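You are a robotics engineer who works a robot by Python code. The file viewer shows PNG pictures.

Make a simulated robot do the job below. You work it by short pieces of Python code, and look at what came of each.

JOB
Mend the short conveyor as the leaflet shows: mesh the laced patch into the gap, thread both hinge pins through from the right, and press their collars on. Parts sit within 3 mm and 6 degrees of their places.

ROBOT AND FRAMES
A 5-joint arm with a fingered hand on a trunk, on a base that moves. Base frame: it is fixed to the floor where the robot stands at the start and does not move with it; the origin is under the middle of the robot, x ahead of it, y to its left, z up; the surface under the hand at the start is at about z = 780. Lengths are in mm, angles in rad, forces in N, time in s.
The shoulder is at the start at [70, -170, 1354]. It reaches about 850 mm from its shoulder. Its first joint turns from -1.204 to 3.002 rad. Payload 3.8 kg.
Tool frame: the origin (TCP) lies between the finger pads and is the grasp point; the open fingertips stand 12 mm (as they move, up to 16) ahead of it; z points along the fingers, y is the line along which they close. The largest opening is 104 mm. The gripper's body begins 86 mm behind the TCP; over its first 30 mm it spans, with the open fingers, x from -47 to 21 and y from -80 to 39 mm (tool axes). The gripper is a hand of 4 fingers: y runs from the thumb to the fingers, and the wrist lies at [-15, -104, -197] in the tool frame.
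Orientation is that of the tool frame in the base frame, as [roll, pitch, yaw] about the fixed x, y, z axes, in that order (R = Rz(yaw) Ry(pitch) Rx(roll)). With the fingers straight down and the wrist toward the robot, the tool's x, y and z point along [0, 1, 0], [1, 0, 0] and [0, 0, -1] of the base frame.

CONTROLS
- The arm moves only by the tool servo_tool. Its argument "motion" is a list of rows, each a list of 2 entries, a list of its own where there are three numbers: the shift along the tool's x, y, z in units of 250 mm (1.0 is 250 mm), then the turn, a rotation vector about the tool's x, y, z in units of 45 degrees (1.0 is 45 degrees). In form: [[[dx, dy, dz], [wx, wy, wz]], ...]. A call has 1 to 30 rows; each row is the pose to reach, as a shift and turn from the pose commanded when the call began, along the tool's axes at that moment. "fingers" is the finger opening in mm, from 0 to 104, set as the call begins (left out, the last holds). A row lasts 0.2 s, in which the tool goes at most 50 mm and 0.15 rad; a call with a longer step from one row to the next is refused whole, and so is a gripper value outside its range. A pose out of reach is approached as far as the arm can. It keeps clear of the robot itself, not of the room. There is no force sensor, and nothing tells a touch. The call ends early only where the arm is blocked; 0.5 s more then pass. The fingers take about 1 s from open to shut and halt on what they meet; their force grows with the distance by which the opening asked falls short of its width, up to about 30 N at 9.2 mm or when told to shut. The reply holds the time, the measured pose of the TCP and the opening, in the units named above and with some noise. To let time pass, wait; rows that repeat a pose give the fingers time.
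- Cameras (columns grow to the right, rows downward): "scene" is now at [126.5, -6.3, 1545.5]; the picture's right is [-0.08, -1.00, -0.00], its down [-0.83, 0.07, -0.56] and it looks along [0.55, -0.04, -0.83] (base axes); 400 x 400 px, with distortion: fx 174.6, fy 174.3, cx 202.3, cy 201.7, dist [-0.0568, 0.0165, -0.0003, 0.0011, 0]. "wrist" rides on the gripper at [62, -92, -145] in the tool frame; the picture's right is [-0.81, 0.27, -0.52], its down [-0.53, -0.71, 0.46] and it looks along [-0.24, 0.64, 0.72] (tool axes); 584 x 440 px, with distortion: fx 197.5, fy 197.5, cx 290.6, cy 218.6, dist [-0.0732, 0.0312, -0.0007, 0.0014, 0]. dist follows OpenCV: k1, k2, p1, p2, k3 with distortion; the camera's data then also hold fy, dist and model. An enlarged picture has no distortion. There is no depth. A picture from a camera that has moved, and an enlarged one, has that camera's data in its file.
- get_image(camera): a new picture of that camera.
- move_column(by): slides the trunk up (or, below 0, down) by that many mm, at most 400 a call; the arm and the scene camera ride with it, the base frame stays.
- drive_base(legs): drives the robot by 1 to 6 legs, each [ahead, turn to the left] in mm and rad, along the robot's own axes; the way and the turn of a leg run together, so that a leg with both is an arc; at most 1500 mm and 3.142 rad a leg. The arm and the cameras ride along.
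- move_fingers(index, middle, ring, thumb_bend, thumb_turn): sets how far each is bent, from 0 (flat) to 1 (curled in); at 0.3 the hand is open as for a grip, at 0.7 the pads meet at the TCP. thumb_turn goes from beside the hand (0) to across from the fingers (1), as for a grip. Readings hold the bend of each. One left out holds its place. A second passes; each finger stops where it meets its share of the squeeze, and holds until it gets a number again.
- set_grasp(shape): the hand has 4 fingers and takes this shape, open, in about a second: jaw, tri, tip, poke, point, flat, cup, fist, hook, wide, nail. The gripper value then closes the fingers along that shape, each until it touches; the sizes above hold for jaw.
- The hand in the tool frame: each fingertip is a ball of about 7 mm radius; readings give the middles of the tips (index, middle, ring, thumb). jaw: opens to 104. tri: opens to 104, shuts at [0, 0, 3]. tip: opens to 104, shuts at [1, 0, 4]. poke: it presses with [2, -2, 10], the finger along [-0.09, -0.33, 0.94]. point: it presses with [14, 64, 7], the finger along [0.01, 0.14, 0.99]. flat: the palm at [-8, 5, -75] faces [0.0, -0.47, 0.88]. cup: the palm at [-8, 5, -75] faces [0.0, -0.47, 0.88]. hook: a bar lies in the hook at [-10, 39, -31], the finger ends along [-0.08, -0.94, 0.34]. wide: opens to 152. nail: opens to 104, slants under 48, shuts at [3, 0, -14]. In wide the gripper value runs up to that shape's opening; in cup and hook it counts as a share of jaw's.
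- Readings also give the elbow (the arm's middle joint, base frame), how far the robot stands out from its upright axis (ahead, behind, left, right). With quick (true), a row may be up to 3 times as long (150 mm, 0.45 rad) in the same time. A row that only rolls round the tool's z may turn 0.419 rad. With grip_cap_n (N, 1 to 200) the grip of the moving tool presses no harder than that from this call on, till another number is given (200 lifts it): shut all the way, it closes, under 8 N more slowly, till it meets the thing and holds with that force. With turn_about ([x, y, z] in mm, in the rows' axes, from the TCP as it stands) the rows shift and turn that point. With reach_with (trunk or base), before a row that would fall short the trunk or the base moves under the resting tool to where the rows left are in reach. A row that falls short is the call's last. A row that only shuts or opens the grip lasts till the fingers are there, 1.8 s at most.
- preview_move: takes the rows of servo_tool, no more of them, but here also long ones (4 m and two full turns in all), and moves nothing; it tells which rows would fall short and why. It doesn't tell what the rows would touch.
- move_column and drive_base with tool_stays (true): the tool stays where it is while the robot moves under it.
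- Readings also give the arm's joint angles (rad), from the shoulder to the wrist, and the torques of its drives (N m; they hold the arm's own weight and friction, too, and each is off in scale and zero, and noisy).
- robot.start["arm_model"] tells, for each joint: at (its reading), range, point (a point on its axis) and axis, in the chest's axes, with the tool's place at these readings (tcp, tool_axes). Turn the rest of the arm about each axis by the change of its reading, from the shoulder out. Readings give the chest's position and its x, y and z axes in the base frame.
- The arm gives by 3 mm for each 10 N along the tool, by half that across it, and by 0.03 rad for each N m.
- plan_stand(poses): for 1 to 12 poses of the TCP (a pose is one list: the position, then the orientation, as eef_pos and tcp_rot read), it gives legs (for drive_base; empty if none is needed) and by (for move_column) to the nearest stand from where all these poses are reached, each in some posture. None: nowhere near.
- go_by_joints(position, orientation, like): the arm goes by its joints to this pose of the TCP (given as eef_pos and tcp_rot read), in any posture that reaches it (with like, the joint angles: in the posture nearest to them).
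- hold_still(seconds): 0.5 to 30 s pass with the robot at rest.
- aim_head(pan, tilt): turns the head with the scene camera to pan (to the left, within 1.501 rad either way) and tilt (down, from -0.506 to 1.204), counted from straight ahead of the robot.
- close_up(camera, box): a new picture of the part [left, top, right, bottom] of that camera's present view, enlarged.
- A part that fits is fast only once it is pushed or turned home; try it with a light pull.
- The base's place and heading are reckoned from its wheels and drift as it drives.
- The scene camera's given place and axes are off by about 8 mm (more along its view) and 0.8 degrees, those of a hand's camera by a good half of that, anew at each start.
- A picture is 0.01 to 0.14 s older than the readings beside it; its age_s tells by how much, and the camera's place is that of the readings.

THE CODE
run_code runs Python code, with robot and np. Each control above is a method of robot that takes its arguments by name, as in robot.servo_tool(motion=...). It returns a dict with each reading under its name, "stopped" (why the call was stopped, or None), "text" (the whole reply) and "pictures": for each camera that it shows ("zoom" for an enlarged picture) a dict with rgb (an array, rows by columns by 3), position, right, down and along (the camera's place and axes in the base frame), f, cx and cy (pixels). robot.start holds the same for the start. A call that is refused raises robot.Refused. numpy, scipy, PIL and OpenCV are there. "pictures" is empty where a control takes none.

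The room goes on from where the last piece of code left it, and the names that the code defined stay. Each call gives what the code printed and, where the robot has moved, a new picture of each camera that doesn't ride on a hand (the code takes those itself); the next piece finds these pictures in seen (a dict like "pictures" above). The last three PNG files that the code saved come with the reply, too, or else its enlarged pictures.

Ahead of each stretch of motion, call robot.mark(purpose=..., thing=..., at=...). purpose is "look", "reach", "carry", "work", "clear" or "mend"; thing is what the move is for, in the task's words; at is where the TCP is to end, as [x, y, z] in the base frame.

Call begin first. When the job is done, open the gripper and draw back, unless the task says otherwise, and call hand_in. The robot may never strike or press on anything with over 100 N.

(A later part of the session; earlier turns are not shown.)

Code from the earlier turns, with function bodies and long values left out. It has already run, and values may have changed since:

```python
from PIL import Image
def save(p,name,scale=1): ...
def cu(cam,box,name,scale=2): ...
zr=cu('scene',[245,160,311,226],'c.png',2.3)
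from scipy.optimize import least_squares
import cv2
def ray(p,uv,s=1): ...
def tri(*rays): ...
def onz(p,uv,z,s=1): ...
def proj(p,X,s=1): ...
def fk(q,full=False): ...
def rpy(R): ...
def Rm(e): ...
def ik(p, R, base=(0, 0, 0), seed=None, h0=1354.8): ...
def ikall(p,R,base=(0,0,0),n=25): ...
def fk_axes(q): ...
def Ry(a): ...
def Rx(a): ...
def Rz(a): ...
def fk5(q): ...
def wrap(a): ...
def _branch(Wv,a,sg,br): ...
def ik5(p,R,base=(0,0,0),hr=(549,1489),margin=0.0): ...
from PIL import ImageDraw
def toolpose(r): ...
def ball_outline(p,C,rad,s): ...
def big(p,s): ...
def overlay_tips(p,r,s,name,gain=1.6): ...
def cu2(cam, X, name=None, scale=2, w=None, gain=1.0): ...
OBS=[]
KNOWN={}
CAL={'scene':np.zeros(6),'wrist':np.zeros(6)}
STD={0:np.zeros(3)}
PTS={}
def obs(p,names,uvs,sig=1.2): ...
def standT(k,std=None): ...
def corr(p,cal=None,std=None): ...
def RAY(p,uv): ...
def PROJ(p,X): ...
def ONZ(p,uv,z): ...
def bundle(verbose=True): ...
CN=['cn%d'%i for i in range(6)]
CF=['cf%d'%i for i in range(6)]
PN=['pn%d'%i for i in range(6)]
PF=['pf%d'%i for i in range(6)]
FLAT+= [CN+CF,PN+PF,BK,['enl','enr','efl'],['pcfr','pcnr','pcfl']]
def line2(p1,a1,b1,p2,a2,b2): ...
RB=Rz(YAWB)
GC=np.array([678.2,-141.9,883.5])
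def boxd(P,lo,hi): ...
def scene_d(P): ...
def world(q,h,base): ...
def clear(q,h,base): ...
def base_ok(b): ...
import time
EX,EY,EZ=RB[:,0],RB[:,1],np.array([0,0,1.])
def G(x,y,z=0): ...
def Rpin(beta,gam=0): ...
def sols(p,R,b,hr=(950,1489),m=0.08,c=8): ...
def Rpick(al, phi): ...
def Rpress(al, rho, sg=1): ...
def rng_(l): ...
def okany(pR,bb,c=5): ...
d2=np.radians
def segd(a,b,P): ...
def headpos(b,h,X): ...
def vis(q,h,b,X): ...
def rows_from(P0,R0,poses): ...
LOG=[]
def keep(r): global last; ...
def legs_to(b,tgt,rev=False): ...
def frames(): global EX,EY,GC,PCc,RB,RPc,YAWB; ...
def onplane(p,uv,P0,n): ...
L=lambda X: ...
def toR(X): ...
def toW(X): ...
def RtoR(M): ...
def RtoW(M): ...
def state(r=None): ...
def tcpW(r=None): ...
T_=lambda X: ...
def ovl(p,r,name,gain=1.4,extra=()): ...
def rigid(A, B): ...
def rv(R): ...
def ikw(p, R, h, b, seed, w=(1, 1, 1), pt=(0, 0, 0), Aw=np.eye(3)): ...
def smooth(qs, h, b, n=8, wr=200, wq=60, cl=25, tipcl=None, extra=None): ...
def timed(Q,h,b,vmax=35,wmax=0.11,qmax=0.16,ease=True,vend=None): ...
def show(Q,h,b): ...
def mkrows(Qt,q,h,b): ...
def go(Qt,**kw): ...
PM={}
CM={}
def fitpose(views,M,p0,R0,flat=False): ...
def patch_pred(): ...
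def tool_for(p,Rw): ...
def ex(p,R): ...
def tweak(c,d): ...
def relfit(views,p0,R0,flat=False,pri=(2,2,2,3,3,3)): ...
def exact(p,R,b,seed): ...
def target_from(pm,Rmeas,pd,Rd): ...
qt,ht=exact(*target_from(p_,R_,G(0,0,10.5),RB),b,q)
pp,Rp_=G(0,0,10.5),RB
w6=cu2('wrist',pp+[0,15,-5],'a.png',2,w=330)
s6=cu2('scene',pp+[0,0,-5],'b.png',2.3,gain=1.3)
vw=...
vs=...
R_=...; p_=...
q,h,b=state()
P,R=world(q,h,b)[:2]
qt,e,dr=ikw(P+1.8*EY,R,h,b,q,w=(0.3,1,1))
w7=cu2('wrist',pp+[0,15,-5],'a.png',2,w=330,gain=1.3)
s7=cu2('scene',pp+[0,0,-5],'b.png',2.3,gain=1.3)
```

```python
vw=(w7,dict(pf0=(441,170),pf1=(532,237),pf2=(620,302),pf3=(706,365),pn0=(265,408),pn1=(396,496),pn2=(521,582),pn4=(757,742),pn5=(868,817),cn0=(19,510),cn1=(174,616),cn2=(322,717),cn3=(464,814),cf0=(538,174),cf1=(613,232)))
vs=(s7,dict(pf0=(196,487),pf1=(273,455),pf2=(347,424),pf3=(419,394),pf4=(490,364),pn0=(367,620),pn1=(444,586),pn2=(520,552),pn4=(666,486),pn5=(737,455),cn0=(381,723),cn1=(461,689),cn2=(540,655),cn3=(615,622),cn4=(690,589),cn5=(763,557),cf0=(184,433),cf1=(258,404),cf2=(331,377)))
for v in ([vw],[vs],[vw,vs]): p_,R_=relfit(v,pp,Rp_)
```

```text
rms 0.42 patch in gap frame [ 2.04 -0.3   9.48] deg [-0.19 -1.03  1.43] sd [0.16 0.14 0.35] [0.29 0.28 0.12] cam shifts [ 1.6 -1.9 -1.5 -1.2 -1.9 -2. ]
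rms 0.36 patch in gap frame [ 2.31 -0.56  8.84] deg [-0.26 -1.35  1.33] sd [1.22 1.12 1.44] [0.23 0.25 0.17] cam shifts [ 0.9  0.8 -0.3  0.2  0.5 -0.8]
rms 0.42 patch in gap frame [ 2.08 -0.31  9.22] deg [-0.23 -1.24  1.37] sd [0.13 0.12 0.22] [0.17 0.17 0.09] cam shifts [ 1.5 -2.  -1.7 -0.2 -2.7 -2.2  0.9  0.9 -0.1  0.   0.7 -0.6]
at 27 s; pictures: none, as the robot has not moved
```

```python
def nudge(pm,Rmeas,pd,Rd,w=(1,1,1),n=2,doit=True,**kw):
    q,h,b=state();P,R=world(q,h,b)[:2];D=Rd@Rmeas.T
    qt,e,dr=ikw(pd,D@R,h,b,q,w=w,pt=R.T@(pm-P),Aw=RB);print('left over deg',dr,'pos',round(e,2))
    if doit: return go(np.array([q+(qt-q)*t for t in np.linspace(0,1,n+1)[1:]]),**kw)
r=nudge(p_,R_,G(0,0,9.6),RB@Rz(d2(-0.2)),w=(0.5,0.6,2),n=3)
print(last['bend'],last['fingertips'])
w8=cu2('wrist',pp+[0,15,-5],'a.png',2,w=330,gain=1.3)
```

```text
left over deg [0.69 0.34 0.03] pos 0.0
stopped None t 27.7 eef [672.2, -140.5, 901.7] [3.137, -0.093, 1.691] gap 103.0 q [-0.93, 1.606, 0.0, 1.007, 0.0, 0.435, 1.932] base [58.4, 327.4, 0.459] chest [56.9, 323.9, 1288.5]
joint error [ 9.4 -8.5  2.9 -5.  -4.6] mrad; model tcp [ 678.56 -144.87  901.78] read [ 679.07 -145.2   901.7 ] aim [ 678.26 -145.1   901.65]
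[0.35, 0.22, 0.37, 0.37, 0.95] [[5.3, 54.3, 2.2], [-11.2, 74.1, -5.7], [-26.9, 51.3, -0.2], [5.9, -64.0, 0.0]]
at 28 s; pictures: scene, a.png
```

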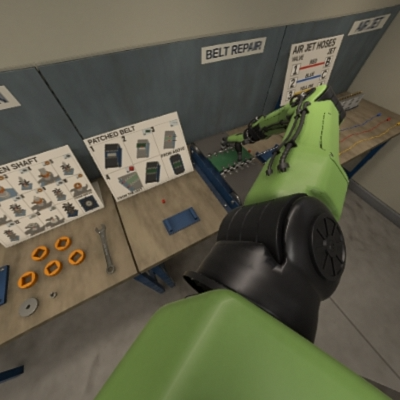

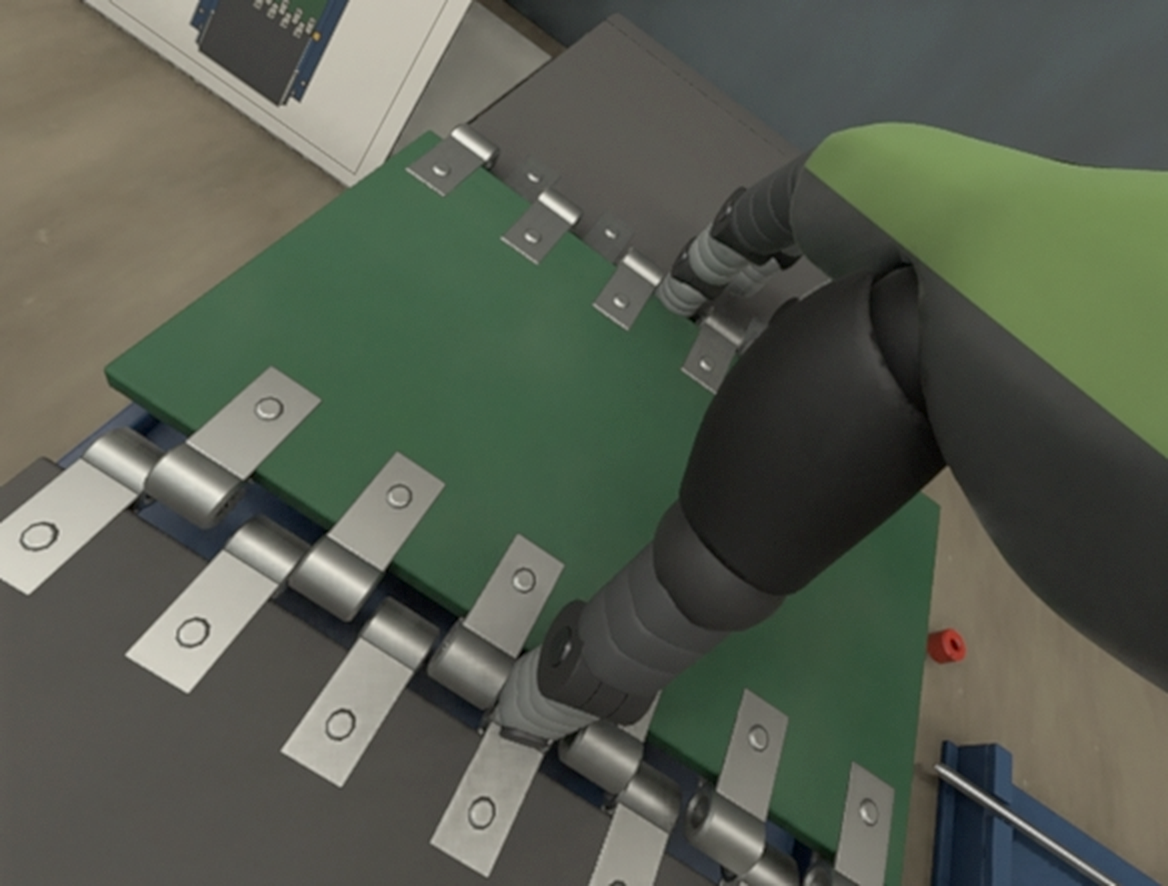

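```python
vw=(w8,dict(pf0=(441,170),pf1=(532,237),pf2=(620,302),pf3=(706,364),pn0=(269,408),pn1=(399,496),pn2=(524,580),pn4=(758,738),pn5=(869,811),cn0=(39,536),cn1=(193,633),cn2=(340,725),cn3=(482,813),cf0=(533,177),cf1=(610,234)))
p_,R_=relfit([vw],pp,Rp_)
for x in(-60.3,60.3):
    for y in (-88,88): print(x,y,(p_+R_@[x,y,0]-G(x,y))@RB)
```

```text
rms 0.51 patch in gap frame [ 1.35  0.89 11.2 ] deg [1.06 0.21 0.06] sd [0.16 0.14 0.36] [0.29 0.28 0.12] cam shifts [ 1.7 -1.1 -1.5 -0.8 -3.4 -3.8]
-60.3 -88 [1.44 0.85 9.79]
-60.3 88 [ 1.27  0.82 13.06]
60.3 -88 [1.44 0.97 9.34]
60.3 88 [ 1.26  0.94 12.61]
at 28 s; pictures: none, as the robot has not moved
```

```python
r=keep(robot.move_fingers(thumb_bend=0.1));print(last['bend'],last['fingertips'])
w9=cu2('wrist',pp+[0,15,-5],'a.png',2,w=330,gain=1.3)
s9=cu2('scene',GC,'b.png',2.3,gain=1.3)
```

```text
stopped None t 29.0 eef [672.8, -139.8, 901.4] [3.14, -0.096, 1.691] gap 111.2 q [-0.932, 1.609, 0.0, 1.002, 0.0, 0.443, 1.937] base [58.4, 327.3, 0.459] chest [55.6, 324.7, 1287.0]
[0.35, 0.22, 0.37, 0.17, 0.93] [[5.3, 54.3, 2.2], [-11.2, 74.1, -5.7], [-26.6, 51.1, -0.9], [4.9, -73.1, -3.4]]
at 29 s; pictures: scene, a.png, b.png
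```

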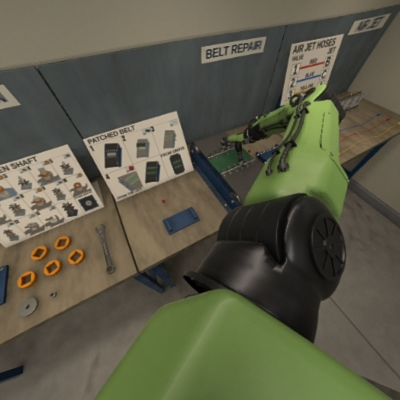

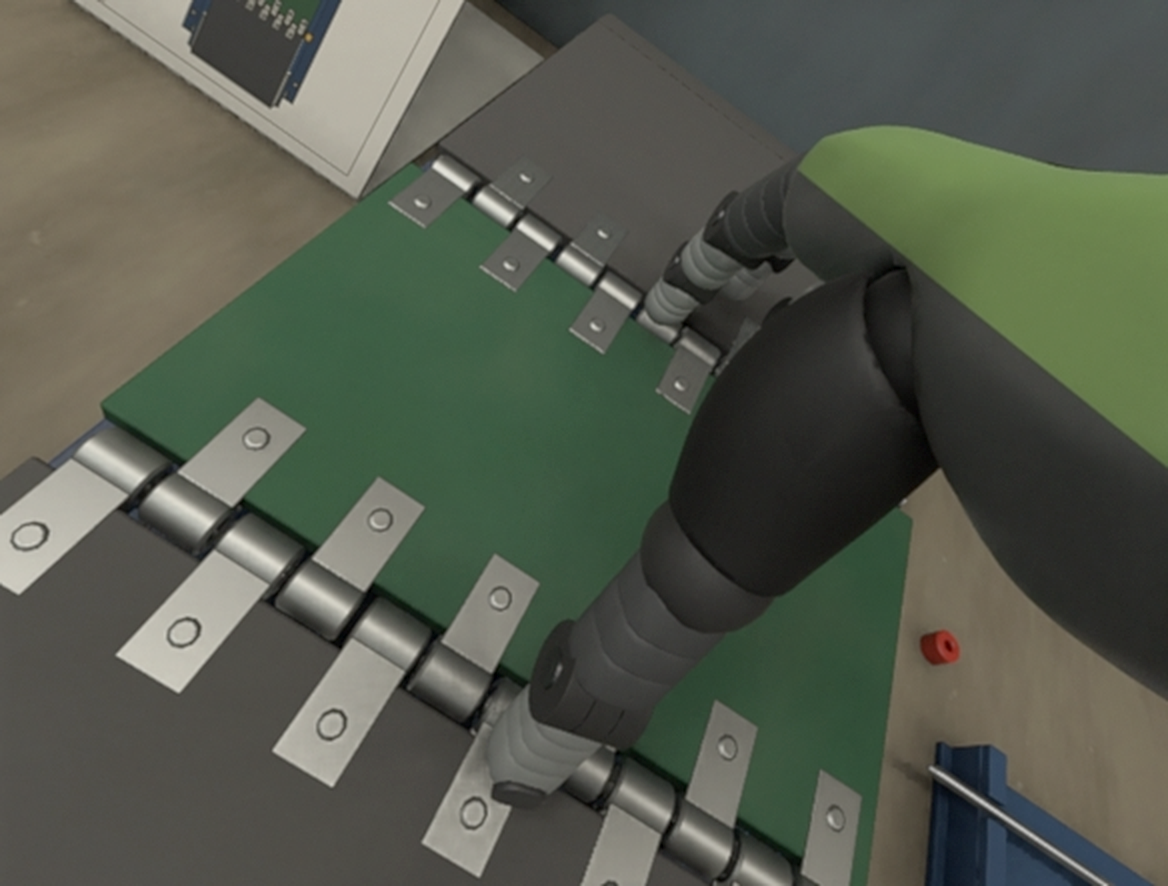

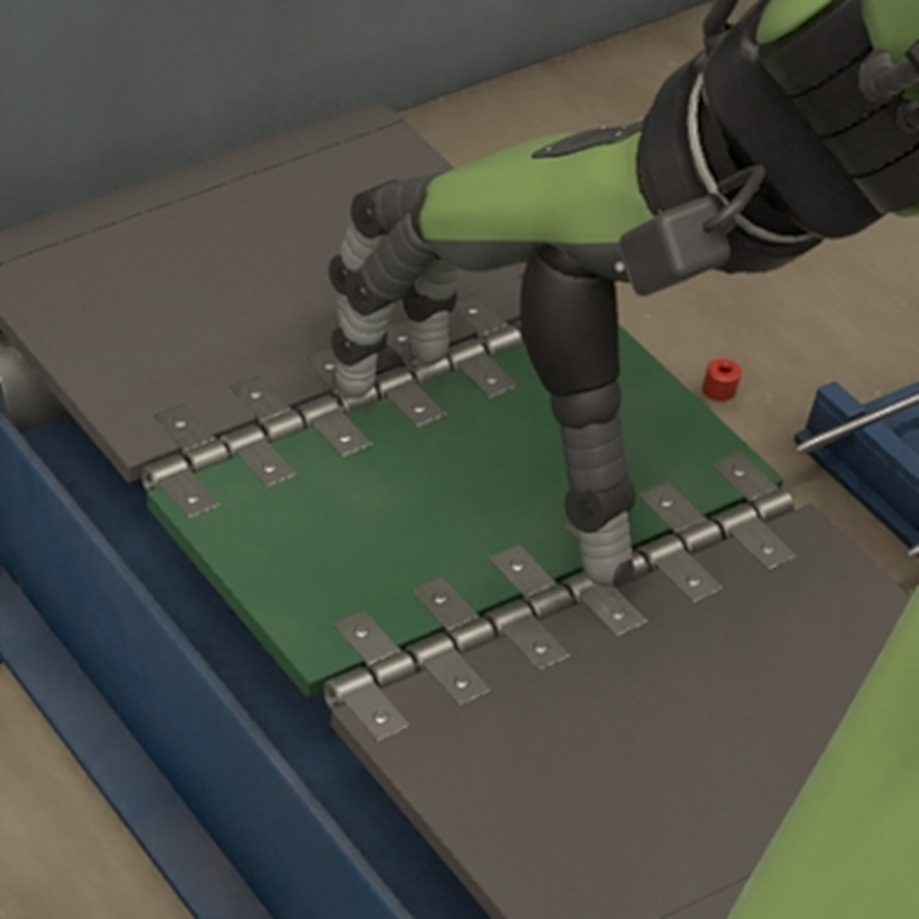

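```python
vw=(w9,dict(pf0=(421,202),pf1=(511,265),pf2=(597,326),pf3=(681,385),pn0=(257,438),pn1=(381,520),pn2=(500,598),pn4=(728,747),pn5=(836,818),cn0=(29,536),cn1=(184,632),cn2=(332,724),cn3=(474,813),cf0=(526,177),cf1=(603,233)))
vs=(s9,dict(pf0=(193,501),pf1=(270,470),pf2=(346,440),pf3=(420,410),pf4=(492,381),pn0=(362,633),pn1=(441,600),pn2=(518,567),pn4=(667,504),pn5=(739,473),cn0=(381,719),cn1=(462,684),cn2=(541,650),cn3=(618,616),cn4=(694,583),cn5=(768,550),cf0=(180,425),cf1=(256,395),cf2=(330,367),cf3=(402,339),cf4=(473,311)))
for v in ([vw],[vs],[vw,vs]): p_,R_=relfit(v,GC,RB)
for x in(-60.3,60.3):
    for y in (-88,88): print(x,y,(p_+R_@[x,y,0]-G(x,y))@RB)
s9b=cu2('scene',[650,-400,800],'a.png',2.3,gain=1.2)
w9b=cu2('wrist',[650,-400,800],'b.png',2,w=200,gain=1.2)
```

```text
rms 0.57 patch in gap frame [ 0.09  0.18 -0.19] deg [0.17 0.34 0.16] sd [0.17 0.14 0.37] [0.31 0.3  0.12] cam shifts [ 2.9 -2.7 -2.4 -1.1 -2.8 -2.9]
rms 0.37 patch in gap frame [ 0.41 -0.2  -0.69] deg [0.14 0.03 0.3 ] sd [1.19 1.09 1.42] [0.23 0.24 0.17] cam shifts [ 1.6  0.6  0.4  0.8  1.2 -1.6]
rms 0.49 patch in gap frame [ 0.09  0.16 -0.25] deg [0.14 0.2  0.19] sd [0.13 0.12 0.21] [0.17 0.17 0.09] cam shifts [ 2.8 -2.7 -2.5 -1.1 -3.2 -2.8  1.8  0.9  0.9  1.   1.5 -1.9]
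-60.3 -88 [ 0.38 -0.04 -0.25]
-60.3 88 [-0.2  -0.04  0.17]
60.3 -88 [ 0.38  0.36 -0.67]
60.3 88 [-0.2   0.35 -0.25]
at 29 s; pictures: a.png, b.png
```

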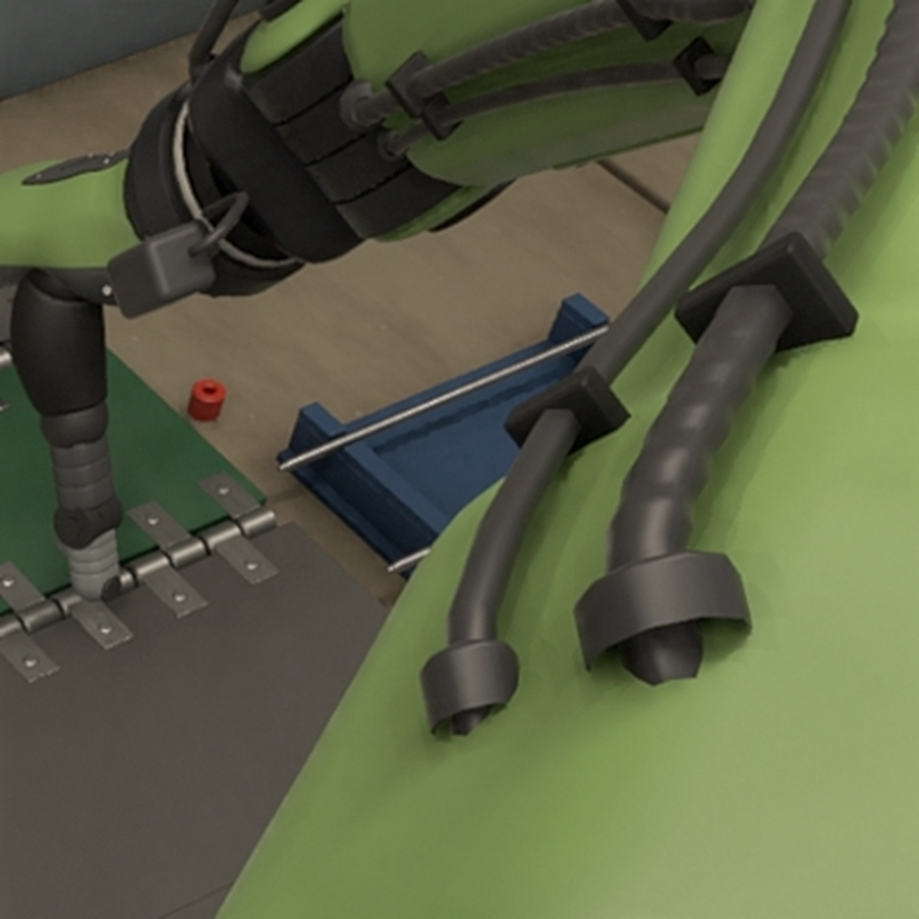

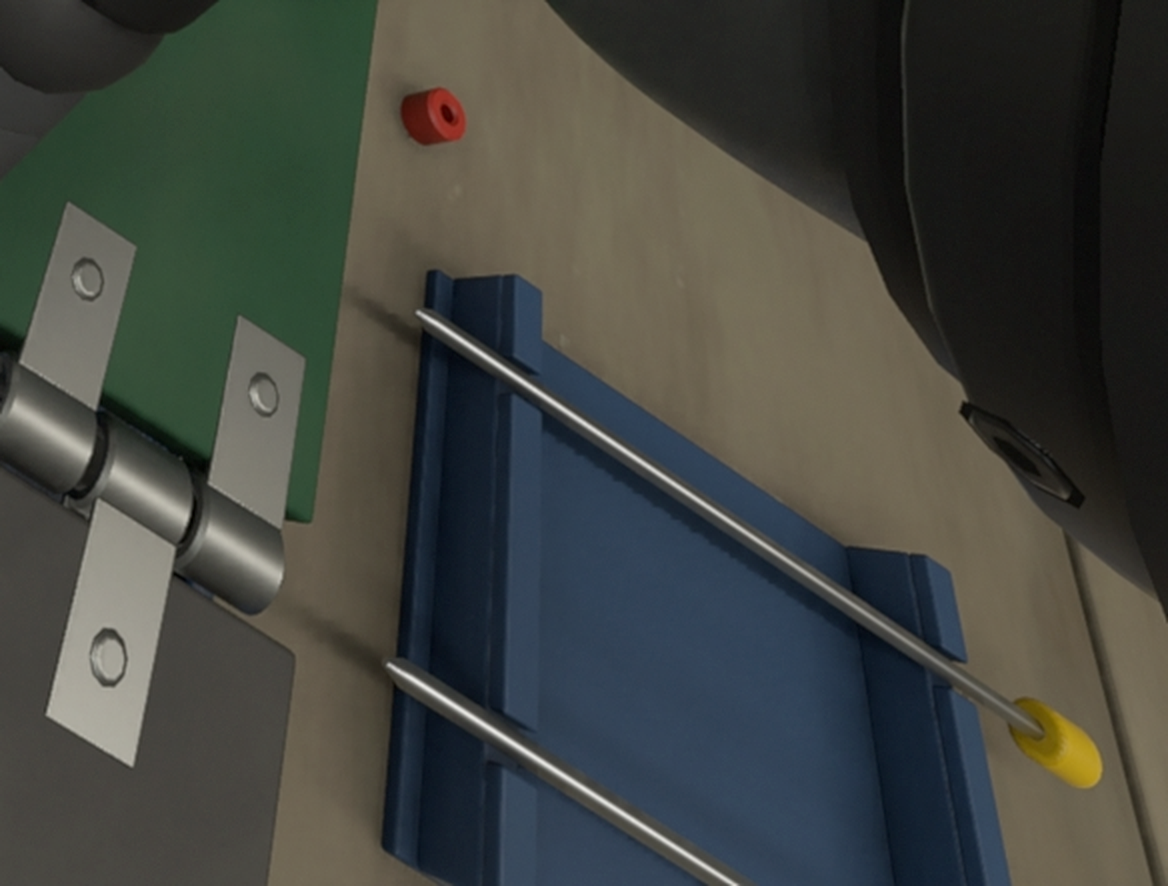

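```python
wl=cu2('wrist',[835,70,860],'a.png',2,w=97,gain=1.2)
obs(zr,['tipF','colB'],[(150,395),(148,290)]);obs(s9b,['tipF','colB','tipN'],[(279,466),(209,389),(389,570)])
for nm,l in dict(tipF=[(zr,(150,395)),(s9b,(279,466)),(w9b,(417,313))],tipN=[(zr,(193,541)),(s9b,(389,570)),(w9b,(388,665))],colB=[(zr,(148,290)),(s9b,(209,389)),(w9b,(448,113))],headF=[(zr,(686,372)),(w9b,(1033,724))]).items():
    print(nm,tri(*[RAY(p,uv) for p,uv in l]),tri(*[RAY(p,uv) for p,uv in l[:2]]))
```

```text
tipF (array([ 695.28, -337.32,  804.57]), [0.85, 1.86, 2.2]) (array([ 697.  , -338.78,  803.91]), [0.88, 0.88])
tipN (array([ 624.8 , -335.94,  803.67]), [1.07, 1.38, 1.8]) (array([ 626.94, -338.13,  801.76]), [0.64, 0.64])
colB (array([ 761.98, -357.83,  789.87]), [0.3, 1.71, 1.76]) (array([ 761.88, -357.75,  791.18]), [0.85, 0.85])
headF (array([ 690.54, -556.26,  801.18]), [0.85, 0.85]) (array([ 690.54, -556.26,  801.18]), [0.85, 0.85])
at 29 s; pictures: a.png
```

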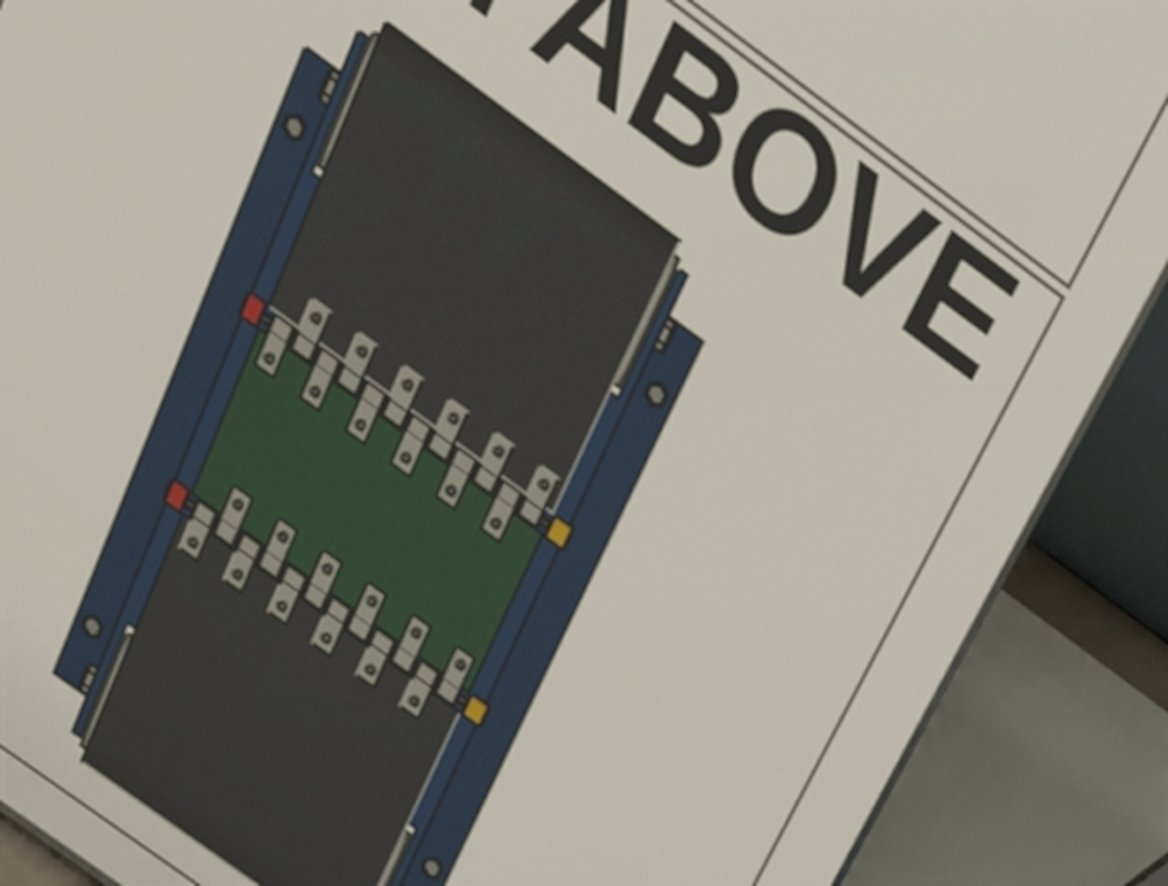

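```python
src=np.array([(316,318),(362,352),(407,385),(453,418),(498,452),(544,485),(269,358),(315,392),(361,425),(406,458),(451,491),(496,524),(238,504),(283,537),(327,569),(372,601),(416,633),(461,665),(193,542),(238,574),(282,606),(326,638),(370,670),(414,701)],float)
dst=np.array([CM[n][:2] for n in CF]+[PM[n][:2] for n in PF+PN]+[CM[n][:2] for n in CN])
px=lambda d:np.stack([560-4*d[:,1],380-4*d[:,0]],1)
H,_=cv2.findHomography(src,px(dst));print(np.abs(cv2.perspectiveTransform(src[None],H)[0]-px(dst)).max()/4)
im=Image.fromarray(cv2.warpPerspective(np.array(big(wl,2)),H,(1120,760),flags=cv2.INTER_CUBIC));d=ImageDraw.Draw(im)
for y in (-120,-115,-110,-105,-100,100,105,110,115,120):
    d.line([(560-4*y,190),(560-4*y,230)],fill=(0,255,255));d.line([(560-4*y,520),(560-4*y,570)],fill=(0,255,255));d.text((560-4*y-9,235+12*(abs(y)//5%2)),str(y),fill=(255,255,0))
im.save('a.png')
```

```text
0.39211203932731564
at 29 s; pictures: a.png
```

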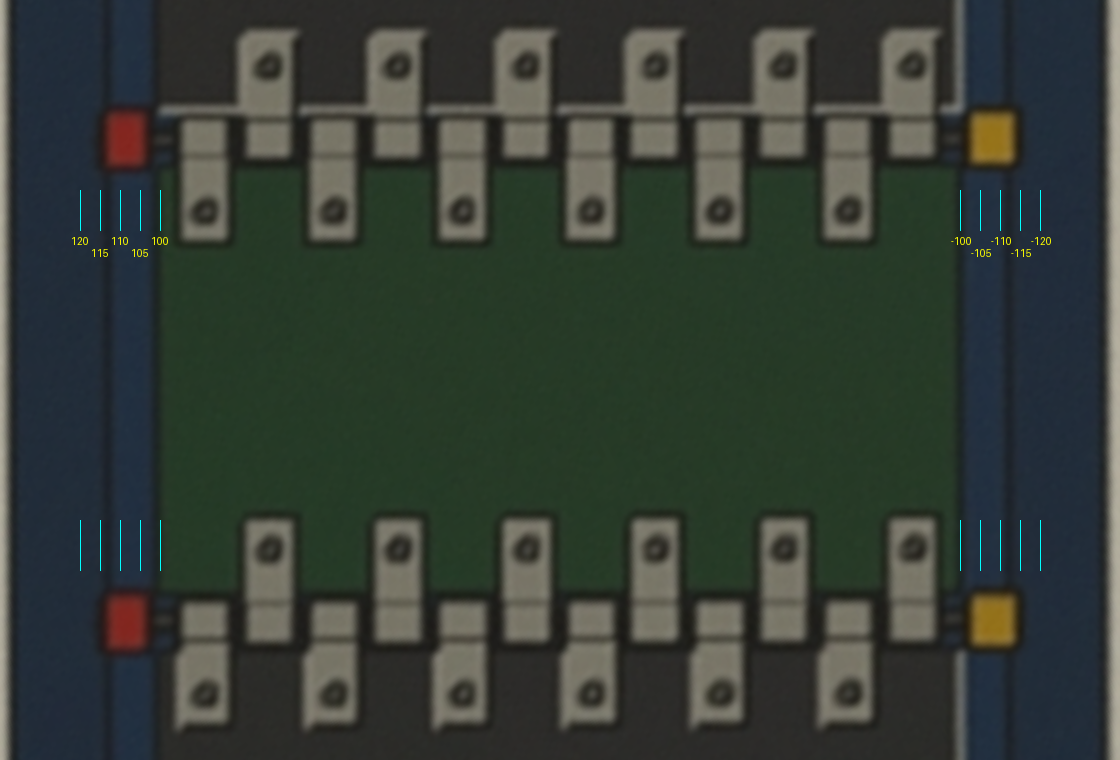

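```python
CB=np.array([762,-357.8,784.5]);PINN=np.array([625,-336.5,802.5]);PINF=np.array([695.5,-337.5,802.5])
def hof(p,R,bb):
    so=[(q,h) for q,h in ik5(p,R,bb,(950,1489),0.05) if q[0]<0 and q[1]>0.8]
    return so[0] if so else None
t0=time.time();out=[]
for th in (0,5,10,15,20,25):
    for bx in (90,120,150,180):
        for by in (0,40,80,120,160):
            bb=np.array([bx,by,d2(th)]);s='';ok=True;sc=[]
            for nm,x in (('N',-60.3),('F',60.3)):
                bs=np.arange(-10,31,10);Hm=np.full((3,len(bs)),np.nan)
                for i,y in enumerate((-245,-185,-122)):
                    for j,be in enumerate(bs):
                        a=hof(G(x,y),Rpin(d2(be)),bb)
                        if a: Hm[i,j]=a[1]
                if np.isnan(Hm).all(1).any(): ok=False;break
                lo=np.nanmin(Hm,1).max();hi=np.nanmax(Hm,1).min();sc.append(hi-lo);s+=' %s h %4.0f..%4.0f'%(nm,lo,hi)
            if not ok: continue
            pn=[be for be in(-10,0,10,20) if hof(PINN-135*EY,Rpin(d2(be)),bb)];pf=[be for be in(-10,0,10,20) if hof(PINF-135*EY,Rpin(d2(be)),bb)]
            cb=[ph for ph in(-60,-45,-30,-15,0,15) if sols(CB,Rpick(d2(-45),d2(ph)),bb,c=0)]
            out.append((min(sc),th,bx,by,s,pn,pf,cb))
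out.sort(key=lambda o:-o[0])
for o in out[:30]: print(round(o[0]),*o[1:])
print(time.time()-t0)
```

```text
58 20 150 160  N h 1387..1445 F h 1297..1356 [0, 10, 20] [0, 10, 20] [-60, -45, -30, -15]
53 0 150 160  N h 1250..1303 F h 1050..1117 [0, 10, 20] [0, 10, 20] []
52 15 180 160  N h 1380..1432 F h 1286..1341 [0, 10, 20] [0, 10, 20] [-60, -45, -30, -15]
47 25 90 120  N h 1372..1433 F h 1274..1321 [0, 10, 20] [0, 10, 20] [-60, -45, -30]
45 15 180 120  N h 1381..1426 F h 1290..1338 [0, 10, 20] [0, 10, 20] [-60, -45, -30, -15]
43 25 120 160  N h 1396..1444 F h 1300..1343 [0, 10, 20] [0, 10, 20] [-60, -45, -30]
35 0 90 120  N h 1175..1210 F h  998..1041 [0, 10, 20] [] [-60]
33 5 150 120  N h 1294..1326 F h 1149..1188 [0, 10, 20] [0, 10, 20] []
33 20 120 160  N h 1362..1408 F h 1267..1300 [0, 10, 20] [0, 10, 20] [-60, -45, -30]
32 5 90 160  N h 1234..1276 F h 1016..1048 [0, 10, 20] [] [-60]
30 0 120 160  N h 1218..1248 F h  996..1057 [0, 10, 20] [] [-60]
26 25 90 160  N h 1370..1416 F h 1275..1301 [0, 10, 20] [10, 20] [-60, -45, -30]
24 15 120 160  N h 1333..1357 F h 1224..1249 [0, 10, 20] [0, 10, 20] [-45, -30]
23 20 120 120  N h 1365..1420 F h 1269..1292 [0, 10, 20] [0, 10, 20] [-60, -45, -30, -15]
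23 10 120 120  N h 1303..1359 F h 1168..1191 [0, 10, 20] [0, 10, 20] [-30]
23 20 90 120  N h 1342..1367 F h 1237..1259 [0, 10, 20] [0, 10, 20] [-45, -30]
21 0 180 160  N h 1282..1302 F h 1119..1159 [0, 10, 20] [0, 10, 20] []
20 15 150 160  N h 1356..1396 F h 1256..1276 [0, 10, 20] [0, 10, 20] [-60, -45, -30]
16 20 90 160  N h 1340..1375 F h 1237..1254 [0, 10, 20] [10, 20] [-45, -30]
16 5 180 160  N h 1316..1385 F h 1193..1210 [0, 10, 20] [0, 10, 20] [-45, -30]
16 10 180 160  N h 1348..1379 F h 1245..1262 [0, 10, 20] [0, 10, 20] [-60, -45, -30]
15 10 180 120  N h 1348..1368 F h 1246..1261 [0, 10, 20] [0, 10, 20] [-60, -45, -30, -15]
15 5 150 160  N h 1294..1338 F h 1148..1163 [0, 10, 20] [0, 10, 20] []
14 10 90 120  N h 1277..1291 F h 1111..1153 [0, 10, 20] [0, 10, 20] []
14 5 90 120  N h 1234..1248 F h 1020..1108 [0, 10, 20] [0, 10, 20] [-60]
13 15 150 120  N h 1356..1396 F h 1259..1272 [0, 10, 20] [0, 10, 20] [-60, -45, -30, -15]
12 10 150 160  N h 1325..1338 F h 1212..1233 [0, 10, 20] [0, 10, 20] [-45, -30]
12 20 120 80  N h 1366..1417 F h 1268..1281 [0, 10, 20] [0, 10, 20] [-60, -45, -30, -15]
12 0 120 120  N h 1220..1231 F h  984..1096 [0, 10, 20] [0, 10, 20] [-60]
11 5 120 160  N h 1265..1276 F h 1083..1118 [0, 10, 20] [10, 20] []
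19.11171579360962
at 29 s; pictures: none, as the robot has not moved
```

```python
for b_ in [(150,150,20),(140,150,16),(150,150,5),(160,140,14)]:
    bb=np.array([b_[0],b_[1],d2(b_[2])]);print(b_,base_ok(bb))
    for nm,p in (('pickN',PINN-135*EY),('pickF',PINF-135*EY),('N0',G(-60.3,-240)),('N1',G(-60.3,-122)),('F0',G(60.3,-240)),('F1',G(60.3,-122))):
        s=''
        for be in(-10,0,10,20,30):
            a=hof(p,Rpin(d2(be)),bb);s+='%4d:%5s'%(be,'%d'%a[1] if a else '-')
        a=hof(p,Rpin(d2(10)),bb)
        if a: s+=' q%s clear %s vis tip %s head %s'%(a[0],np.round(clear(*a,bb)),vis(*a,bb,p+135*EY),vis(*a,bb,p-90*EY))
        print('  ',nm,s)
sc=robot.get_image(camera='scene')['pictures']['scene'];sc.update(cam='scene',s=1,stand=1)
for uv in [(399,399),(330,390),(399,300),(399,235),(350,195)]: print(uv,ONZ(sc,uv,0))
```

```text
(150, 150, 20) (np.float64(276.3488451311622), np.float64(405.123437979093))
   pickN  -10:    -   0: 1222  10: 1251  20: 1275  30: 1269 q[-0.69  1.23  0.72  0.56  1.48] clear [ 51. 144. 284.] vis tip [4, 154, 125, 39] head [-5, 34, -11, 50]
   pickF  -10:    -   0: 1143  10: 1170  20: 1199  30: 1218 q[-0.75  1.43  0.74  0.55  1.7 ] clear [ 51. 144. 304.] vis tip [26, 157, 125, 58] head [3, 37, -17, 63]
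   N0  -10:    -   0: 1376  10: 1421  20: 1467  30:    - q[-0.62  1.04  0.98  0.27  1.28] clear [124. 173. 256.] vis tip [-4, 172, 114, 26] head [-8, 17, -14, 34]
   N1  -10:    -   0: 1385  10: 1475  20:    -  30:    - q[-0.52  0.83  1.23 -0.04  1.06] clear [ 28. 118. 214.] vis tip [14, 153, 99, 26] head [-16, 1, -23, 23]
   F0  -10:    -   0: 1266  10: 1281  20: 1320  30: 1373 q[-0.76  1.47  1.09  0.2   1.73] clear [124. 173. 307.] vis tip [40, 174, 113, 60] head [15, 16, -18, 61]
   F1  -10:    -   0: 1297  10: 1297  20: 1373  30:    - q[-0.77  1.49  1.51 -0.22  1.76] clear [ 28. 118. 308.] vis tip [54, 155, 95, 63] head [25, -8, -22, 57]
(140, 150, 16) (np.float64(286.34387715963885), np.float64(413.3098111586513))
   pickN  -10:    -   0: 1197  10: 1220  20: 1250  30: 1265 q[-0.72  1.34  0.86  0.48  1.55] clear [ 51. 144. 296.] vis tip [19, 178, 125, 48] head [6, 36, -14, 56]
   pickF  -10:    -   0: 1112  10: 1133  20: 1158  30: 1189 q[-0.77  1.56  0.83  0.52  1.78] clear [ 51. 144. 312.] vis tip [41, 172, 125, 67] head [13, 41, -19, 70]
   N0  -10:    -   0: 1345  10: 1379  20: 1434  30:    - q[-0.68  1.17  1.16  0.16  1.38] clear [124. 173. 278.] vis tip [13, 173, 115, 37] head [5, 17, -14, 42]
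   N1  -10:    -   0: 1349  10: 1398  20:    -  30:    - q[-0.64  1.05  1.53 -0.22  1.25] clear [ 28. 118. 259.] vis tip [32, 154, 99, 40] head [3, -2, -27, 36]
   F0  -10:    -   0: 1234  10: 1238  20: 1259  30: 1318 q[-0.79  1.63  1.16  0.18  1.84] clear [124. 173. 314.] vis tip [57, 176, 114, 71] head [25, 21, -13, 69]
   F1  -10:    -   0: 1269  10: 1253  20: 1271  30:    - q[-0.8   1.7   1.57 -0.23  1.92] clear [ 28. 118. 315.] vis tip [71, 157, 96, 75] head [36, -3, -16, 67]
(150, 150, 5) (np.float64(276.3488451311622), np.float64(405.123437979093))
   pickN  -10:    -   0: 1149  10: 1155  20: 1172  30: 1203 q[-0.76  1.6   1.12  0.36  1.68] clear [ 51. 144. 313.] vis tip [50, 190, 125, 66] head [33, 43, -20, 70]
   pickF  -10:    -   0: 1057  10: 1059  20: 1062  30: 1079 q[-0.78  1.84  1.01  0.47  1.92] clear [ 51. 144. 315.] vis tip [73, 194, 125, 86] head [38, 51, -8, 85]
   N0  -10:    -   0: 1288  10: 1294  20: 1327  30: 1385 q[-0.75  1.49  1.46  0.02  1.57] clear [124. 173. 308.] vis tip [49, 176, 117, 59] head [33, 23, -12, 60]
   N1  -10:    -   0: 1285  10: 1279  20: 1336  30:    - q[-0.75  1.53  1.88 -0.4   1.61] clear [ 28. 118. 307.] vis tip [70, 158, 100, 66] head [41, 2, -24, 60]
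   F0  -10:    -   0: 1173  10: 1155  20: 1141  30: 1147 q[-0.79  1.95  1.3   0.17  2.03] clear [124. 173. 312.] vis tip [89, 181, 118, 92] head [49, 33, -12, 87]
   F1  -10:    -   0: 1210  10: 1172  20: 1137  30: 1123 q[-0.8   2.08  1.68 -0.21  2.17] clear [ 28. 118. 306.] vis tip [105, 161, 99, 97] head [57, 9, -4, 87]
(160, 140, 14) (np.float64(266.038638944917), np.float64(403.01985062773275))
   pickN  -10:    -   0: 1216  10: 1239  20: 1270  30: 1288 q[-0.72  1.31  0.94  0.42  1.5 ] clear [ 51. 144. 294.] vis tip [16, 186, 125, 45] head [8, 35, -11, 53]
   pickF  -10:    -   0: 1142  10: 1158  20: 1183  30: 1216 q[-0.76  1.54  0.94  0.43  1.73] clear [ 51. 144. 310.] vis tip [41, 187, 125, 64] head [18, 37, -17, 67]
   N0  -10:    -   0: 1353  10: 1388  20: 1447  30:    - q[-0.68  1.15  1.23  0.12  1.33] clear [124. 173. 274.] vis tip [14, 172, 114, 35] head [5, 18, -15, 40]
   N1  -10:    -   0: 1347  10: 1401  20:    -  30:    - q[-0.64  1.02  1.6  -0.26  1.19] clear [ 28. 118. 253.] vis tip [35, 153, 99, 39] head [3, 0, -24, 35]
   F0  -10:    -   0: 1249  10: 1250  20: 1273  30: 1338 q[-0.78  1.61  1.26  0.11  1.81] clear [124. 173. 313.] vis tip [57, 175, 113, 69] head [30, 18, -16, 68]
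   F1  -10:    -   0: 1272  10: 1253  20: 1272  30:    - q[-0.8   1.7   1.66 -0.29  1.9 ] clear [ 28. 118. 316.] vis tip [74, 155, 95, 75] head [40, -5, -18, 67]
(399, 399) [-740.21 -463.66    0.  ]
(330, 390) [-526.97 -150.3     0.  ]
(399, 300) [ -494.43 -1011.18     0.  ]
(399, 235) [ -219.37 -1576.16     0.  ]
(350, 195) [  306.34 -1603.51     0.  ]
at 29 s; pictures: none, as the robot has not moved
```

```python
P,R=toolpose(last)
robot.mark(purpose='clear',thing='laced patch',at=list(map(float,P+[0,0,70])))
r=keep(robot.move_column(by=70))
robot.mark(purpose='reach',thing='first hinge pin',at=list(map(float,toR(PINN-135*EY))))
r=keep(robot.set_grasp(shape='tri'));print(r['bend'],r['fingertips'])
q,h,b=state();legs=legs_to(b,[152,147,d2(15)]);print(b,legs)
r=keep(robot.drive_base(legs=legs))
STD[2]=STD[1].copy();STAND=2
print(state())
sA=cu2('scene',GC,'a.png',2.3,gain=1.2);print([PROJ(sA,PTS[n]).round() for n in CN+CF])
sB=cu2('scene',[660,-450,800],'b.png',2.3,gain=1.2)
wA=robot.get_image(camera='wrist')['pictures']['wrist'];save(wA,'c.png',1.5)
```

```text
stopped None t 30.3 eef [670.4, -140.3, 971.0] [-3.138, -0.098, 1.689] gap 109.2 q [-0.937, 1.609, 0.0, 1.004, 0.0, 0.442, 1.941] base [58.4, 327.3, 0.459] chest [57.2, 324.1, 1358.3]
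stopped None t 31.2 eef [670.5, -140.2, 971.5] [-3.14, -0.098, 1.689] gap 103.8 q [-0.937, 1.611, 0.0, 1.004, 0.0, 0.442, 1.941] base [58.4, 327.3, 0.459] chest [57.0, 324.4, 1358.3]
[0.3, 0.3, 0.93, 0.3, 0.97] [[9.3, 59.0, 2.7], [-8.9, 59.4, 3.9], [-24.7, -7.6, -52.8], [-0.1, -60.2, 1.7]]
[ 71.66 329.84   0.44] [[0.0, -1.5975776725772826], [199.70958742304242, 0.0], [0.0, 1.4185674809457804]]
stopped None t 40.5 eef [598.3, -469.2, 971.8] [-3.141, -0.097, 1.438] gap 103.8 q [-0.937, 1.611, 0.0, 1.005, 0.0, 0.438, 1.941] base [116.0, 133.2, 0.214] chest [116.9, 131.1, 1356.6]
(array([-0.94,  1.61,  1.  ,  0.44,  1.94]), np.float64(1356.6), array([128.34, 135.57,   0.19]))
[array([394., 801.]), array([475., 740.]), array([554., 680.]), array([631., 623.]), array([705., 567.]), array([778., 513.]), array([157., 481.]), array([235., 430.]), array([311., 380.]), array([385., 332.]), array([457., 285.]), array([526., 239.])]
at 40 s; pictures: scene, a.png, b.png, c.png
```

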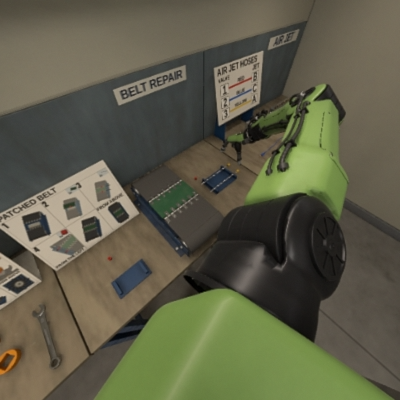

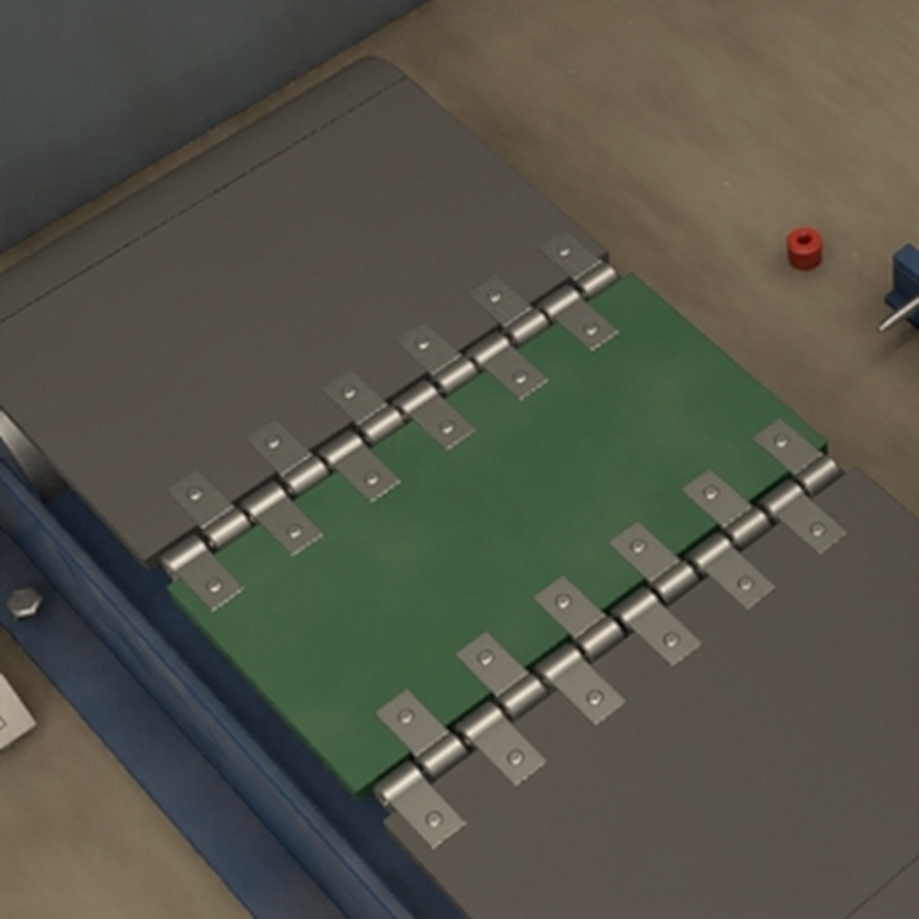

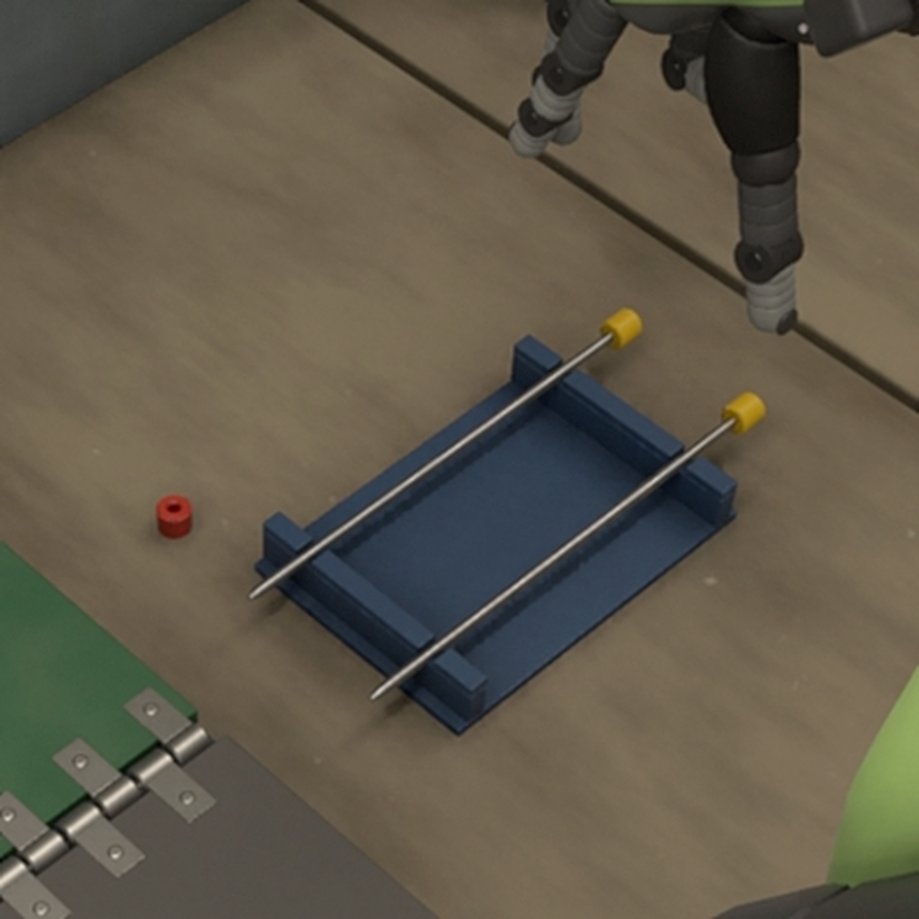

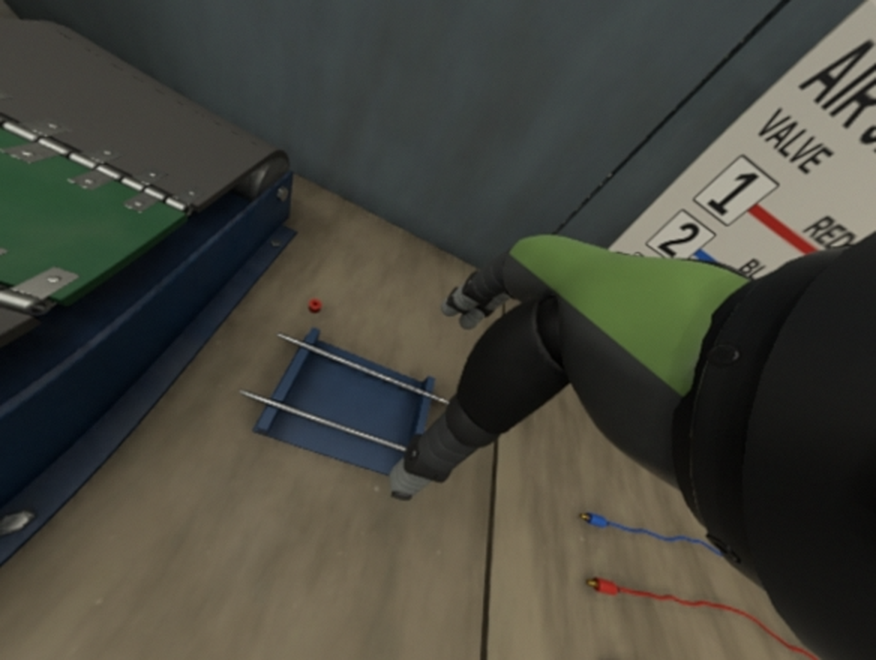

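```python
SHOT={}
def skey(p): return (p['cam'],)+tuple(np.round(p['position'],1))
_corr0=corr
def corr(p,cal=None,std=None,shot=None):
    o=_corr0(p,cal,std);d=(SHOT if shot is None else shot).get(skey(p))
    return o if d is None else tweak(o,d)
SPRI={'wrist':np.array([1.2,1.2,1.2,2,2,2]),'scene':np.array([.8,.8,.8,1,1,1])}
def projN(c,X,s):
    v=X-c['position'];z=v@c['along'];x=v@c['right']/z;y=v@c['down']/z
    return (np.stack([x*c['f']+c['cx'],y*c['f']+c['cy']],1)+0.5)*s-0.5
def bundle(verbose=True):
    names=sorted({o[2] for o in OBS});idx={n:i for i,n in enumerate(names)}
    for n in names:
        if n not in PTS:
            rs=[RAY(o[0],o[1]) for o in OBS if o[2]==n];PTS[n]=KNOWN[n][0].copy() if n in KNOWN else tri(*rs)[0]
    sts=sorted({o[0]['stand'] for o in OBS}-{0});pics={}
    for o in OBS: pics.setdefault(id(o[0]),[o[0],[]])[1].append(o)
    grp=[(p,np.array([idx[o[2]] for o in l]),np.array([o[1] for o in l]),np.array([o[3] for o in l])[:,None]) for p,l in pics.values()]
    order=[o for p,l in pics.values() for o in l];shs=sorted({skey(o[0]) for o in OBS});a=12+3*len(sts);b_=a+6*len(shs)
    x0=np.r_[CAL['scene'],CAL['wrist'],np.ravel([STD.get(k,np.zeros(3)) for k in sts]),np.ravel([SHOT.get(k,np.zeros(6)) for k in shs]),np.ravel([PTS[n] for n in names])]
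    def un(x):
        std={0:np.zeros(3)};std.update({k:x[12+3*i:15+3*i] for i,k in enumerate(sts)})
        return {'scene':x[:6],'wrist':x[6:12]},std,{k:x[a+6*i:a+6*i+6] for i,k in enumerate(shs)},x[b_:].reshape(-1,3)
    def f(x):
        cal,std,sh,X=un(x)
        r=[((projN(corr(p,cal,std,sh),X[ii],p['s'])-uv)/sg).ravel() for p,ii,uv,sg in grp]
        r+=[cal['scene']/[5,5,8,10,10,10],cal['wrist']/[3,3,4,6,6,6]]+[std[k]/[30,30,50] for k in sts]+[sh[k]/SPRI[k[0]] for k in shs]
        for n,(P,k,sg) in KNOWN.items():
            if n in idx: R,t=standT(k,std);r.append((X[idx[n]]-(R@P+t))/sg)
        for g in FLAT:
            zz=np.array([X[idx[n],2] for n in g if n in idx])
            if len(zz)>1: r.append((zz-zz.mean())/0.15)
        return np.concatenate(r)
    s=least_squares(f,x0,max_nfev=8)
    cal,std,sh,X=un(s.x);CAL.update(cal);STD.update(std);SHOT.update(sh)
    for n in names: PTS[n]=X[idx[n]]
    rr=s.fun[:2*len(OBS)].reshape(-1,2)
    if verbose:
        print('rms',np.sqrt((rr**2).mean()).round(2),'cal',CAL,'stands',STD)
        print('worst',[(order[i][2],order[i][0]['cam'],order[i][0]['stand'],rr[i].round(1).tolist()) for i in np.argsort(-np.abs(rr).max(1))[:5]])
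        for k in shs: print('  ',k[0],[float(v) for v in k[1:]],sh[k].round(1))
wB=cu2('wrist',(228,255),'a.png',2,w=180,gain=1.2)
wC=cu2('wrist',(66,150),'b.png',2,w=130,gain=1.3)
```

```text
at 40 s; pictures: a.png, b.png
```

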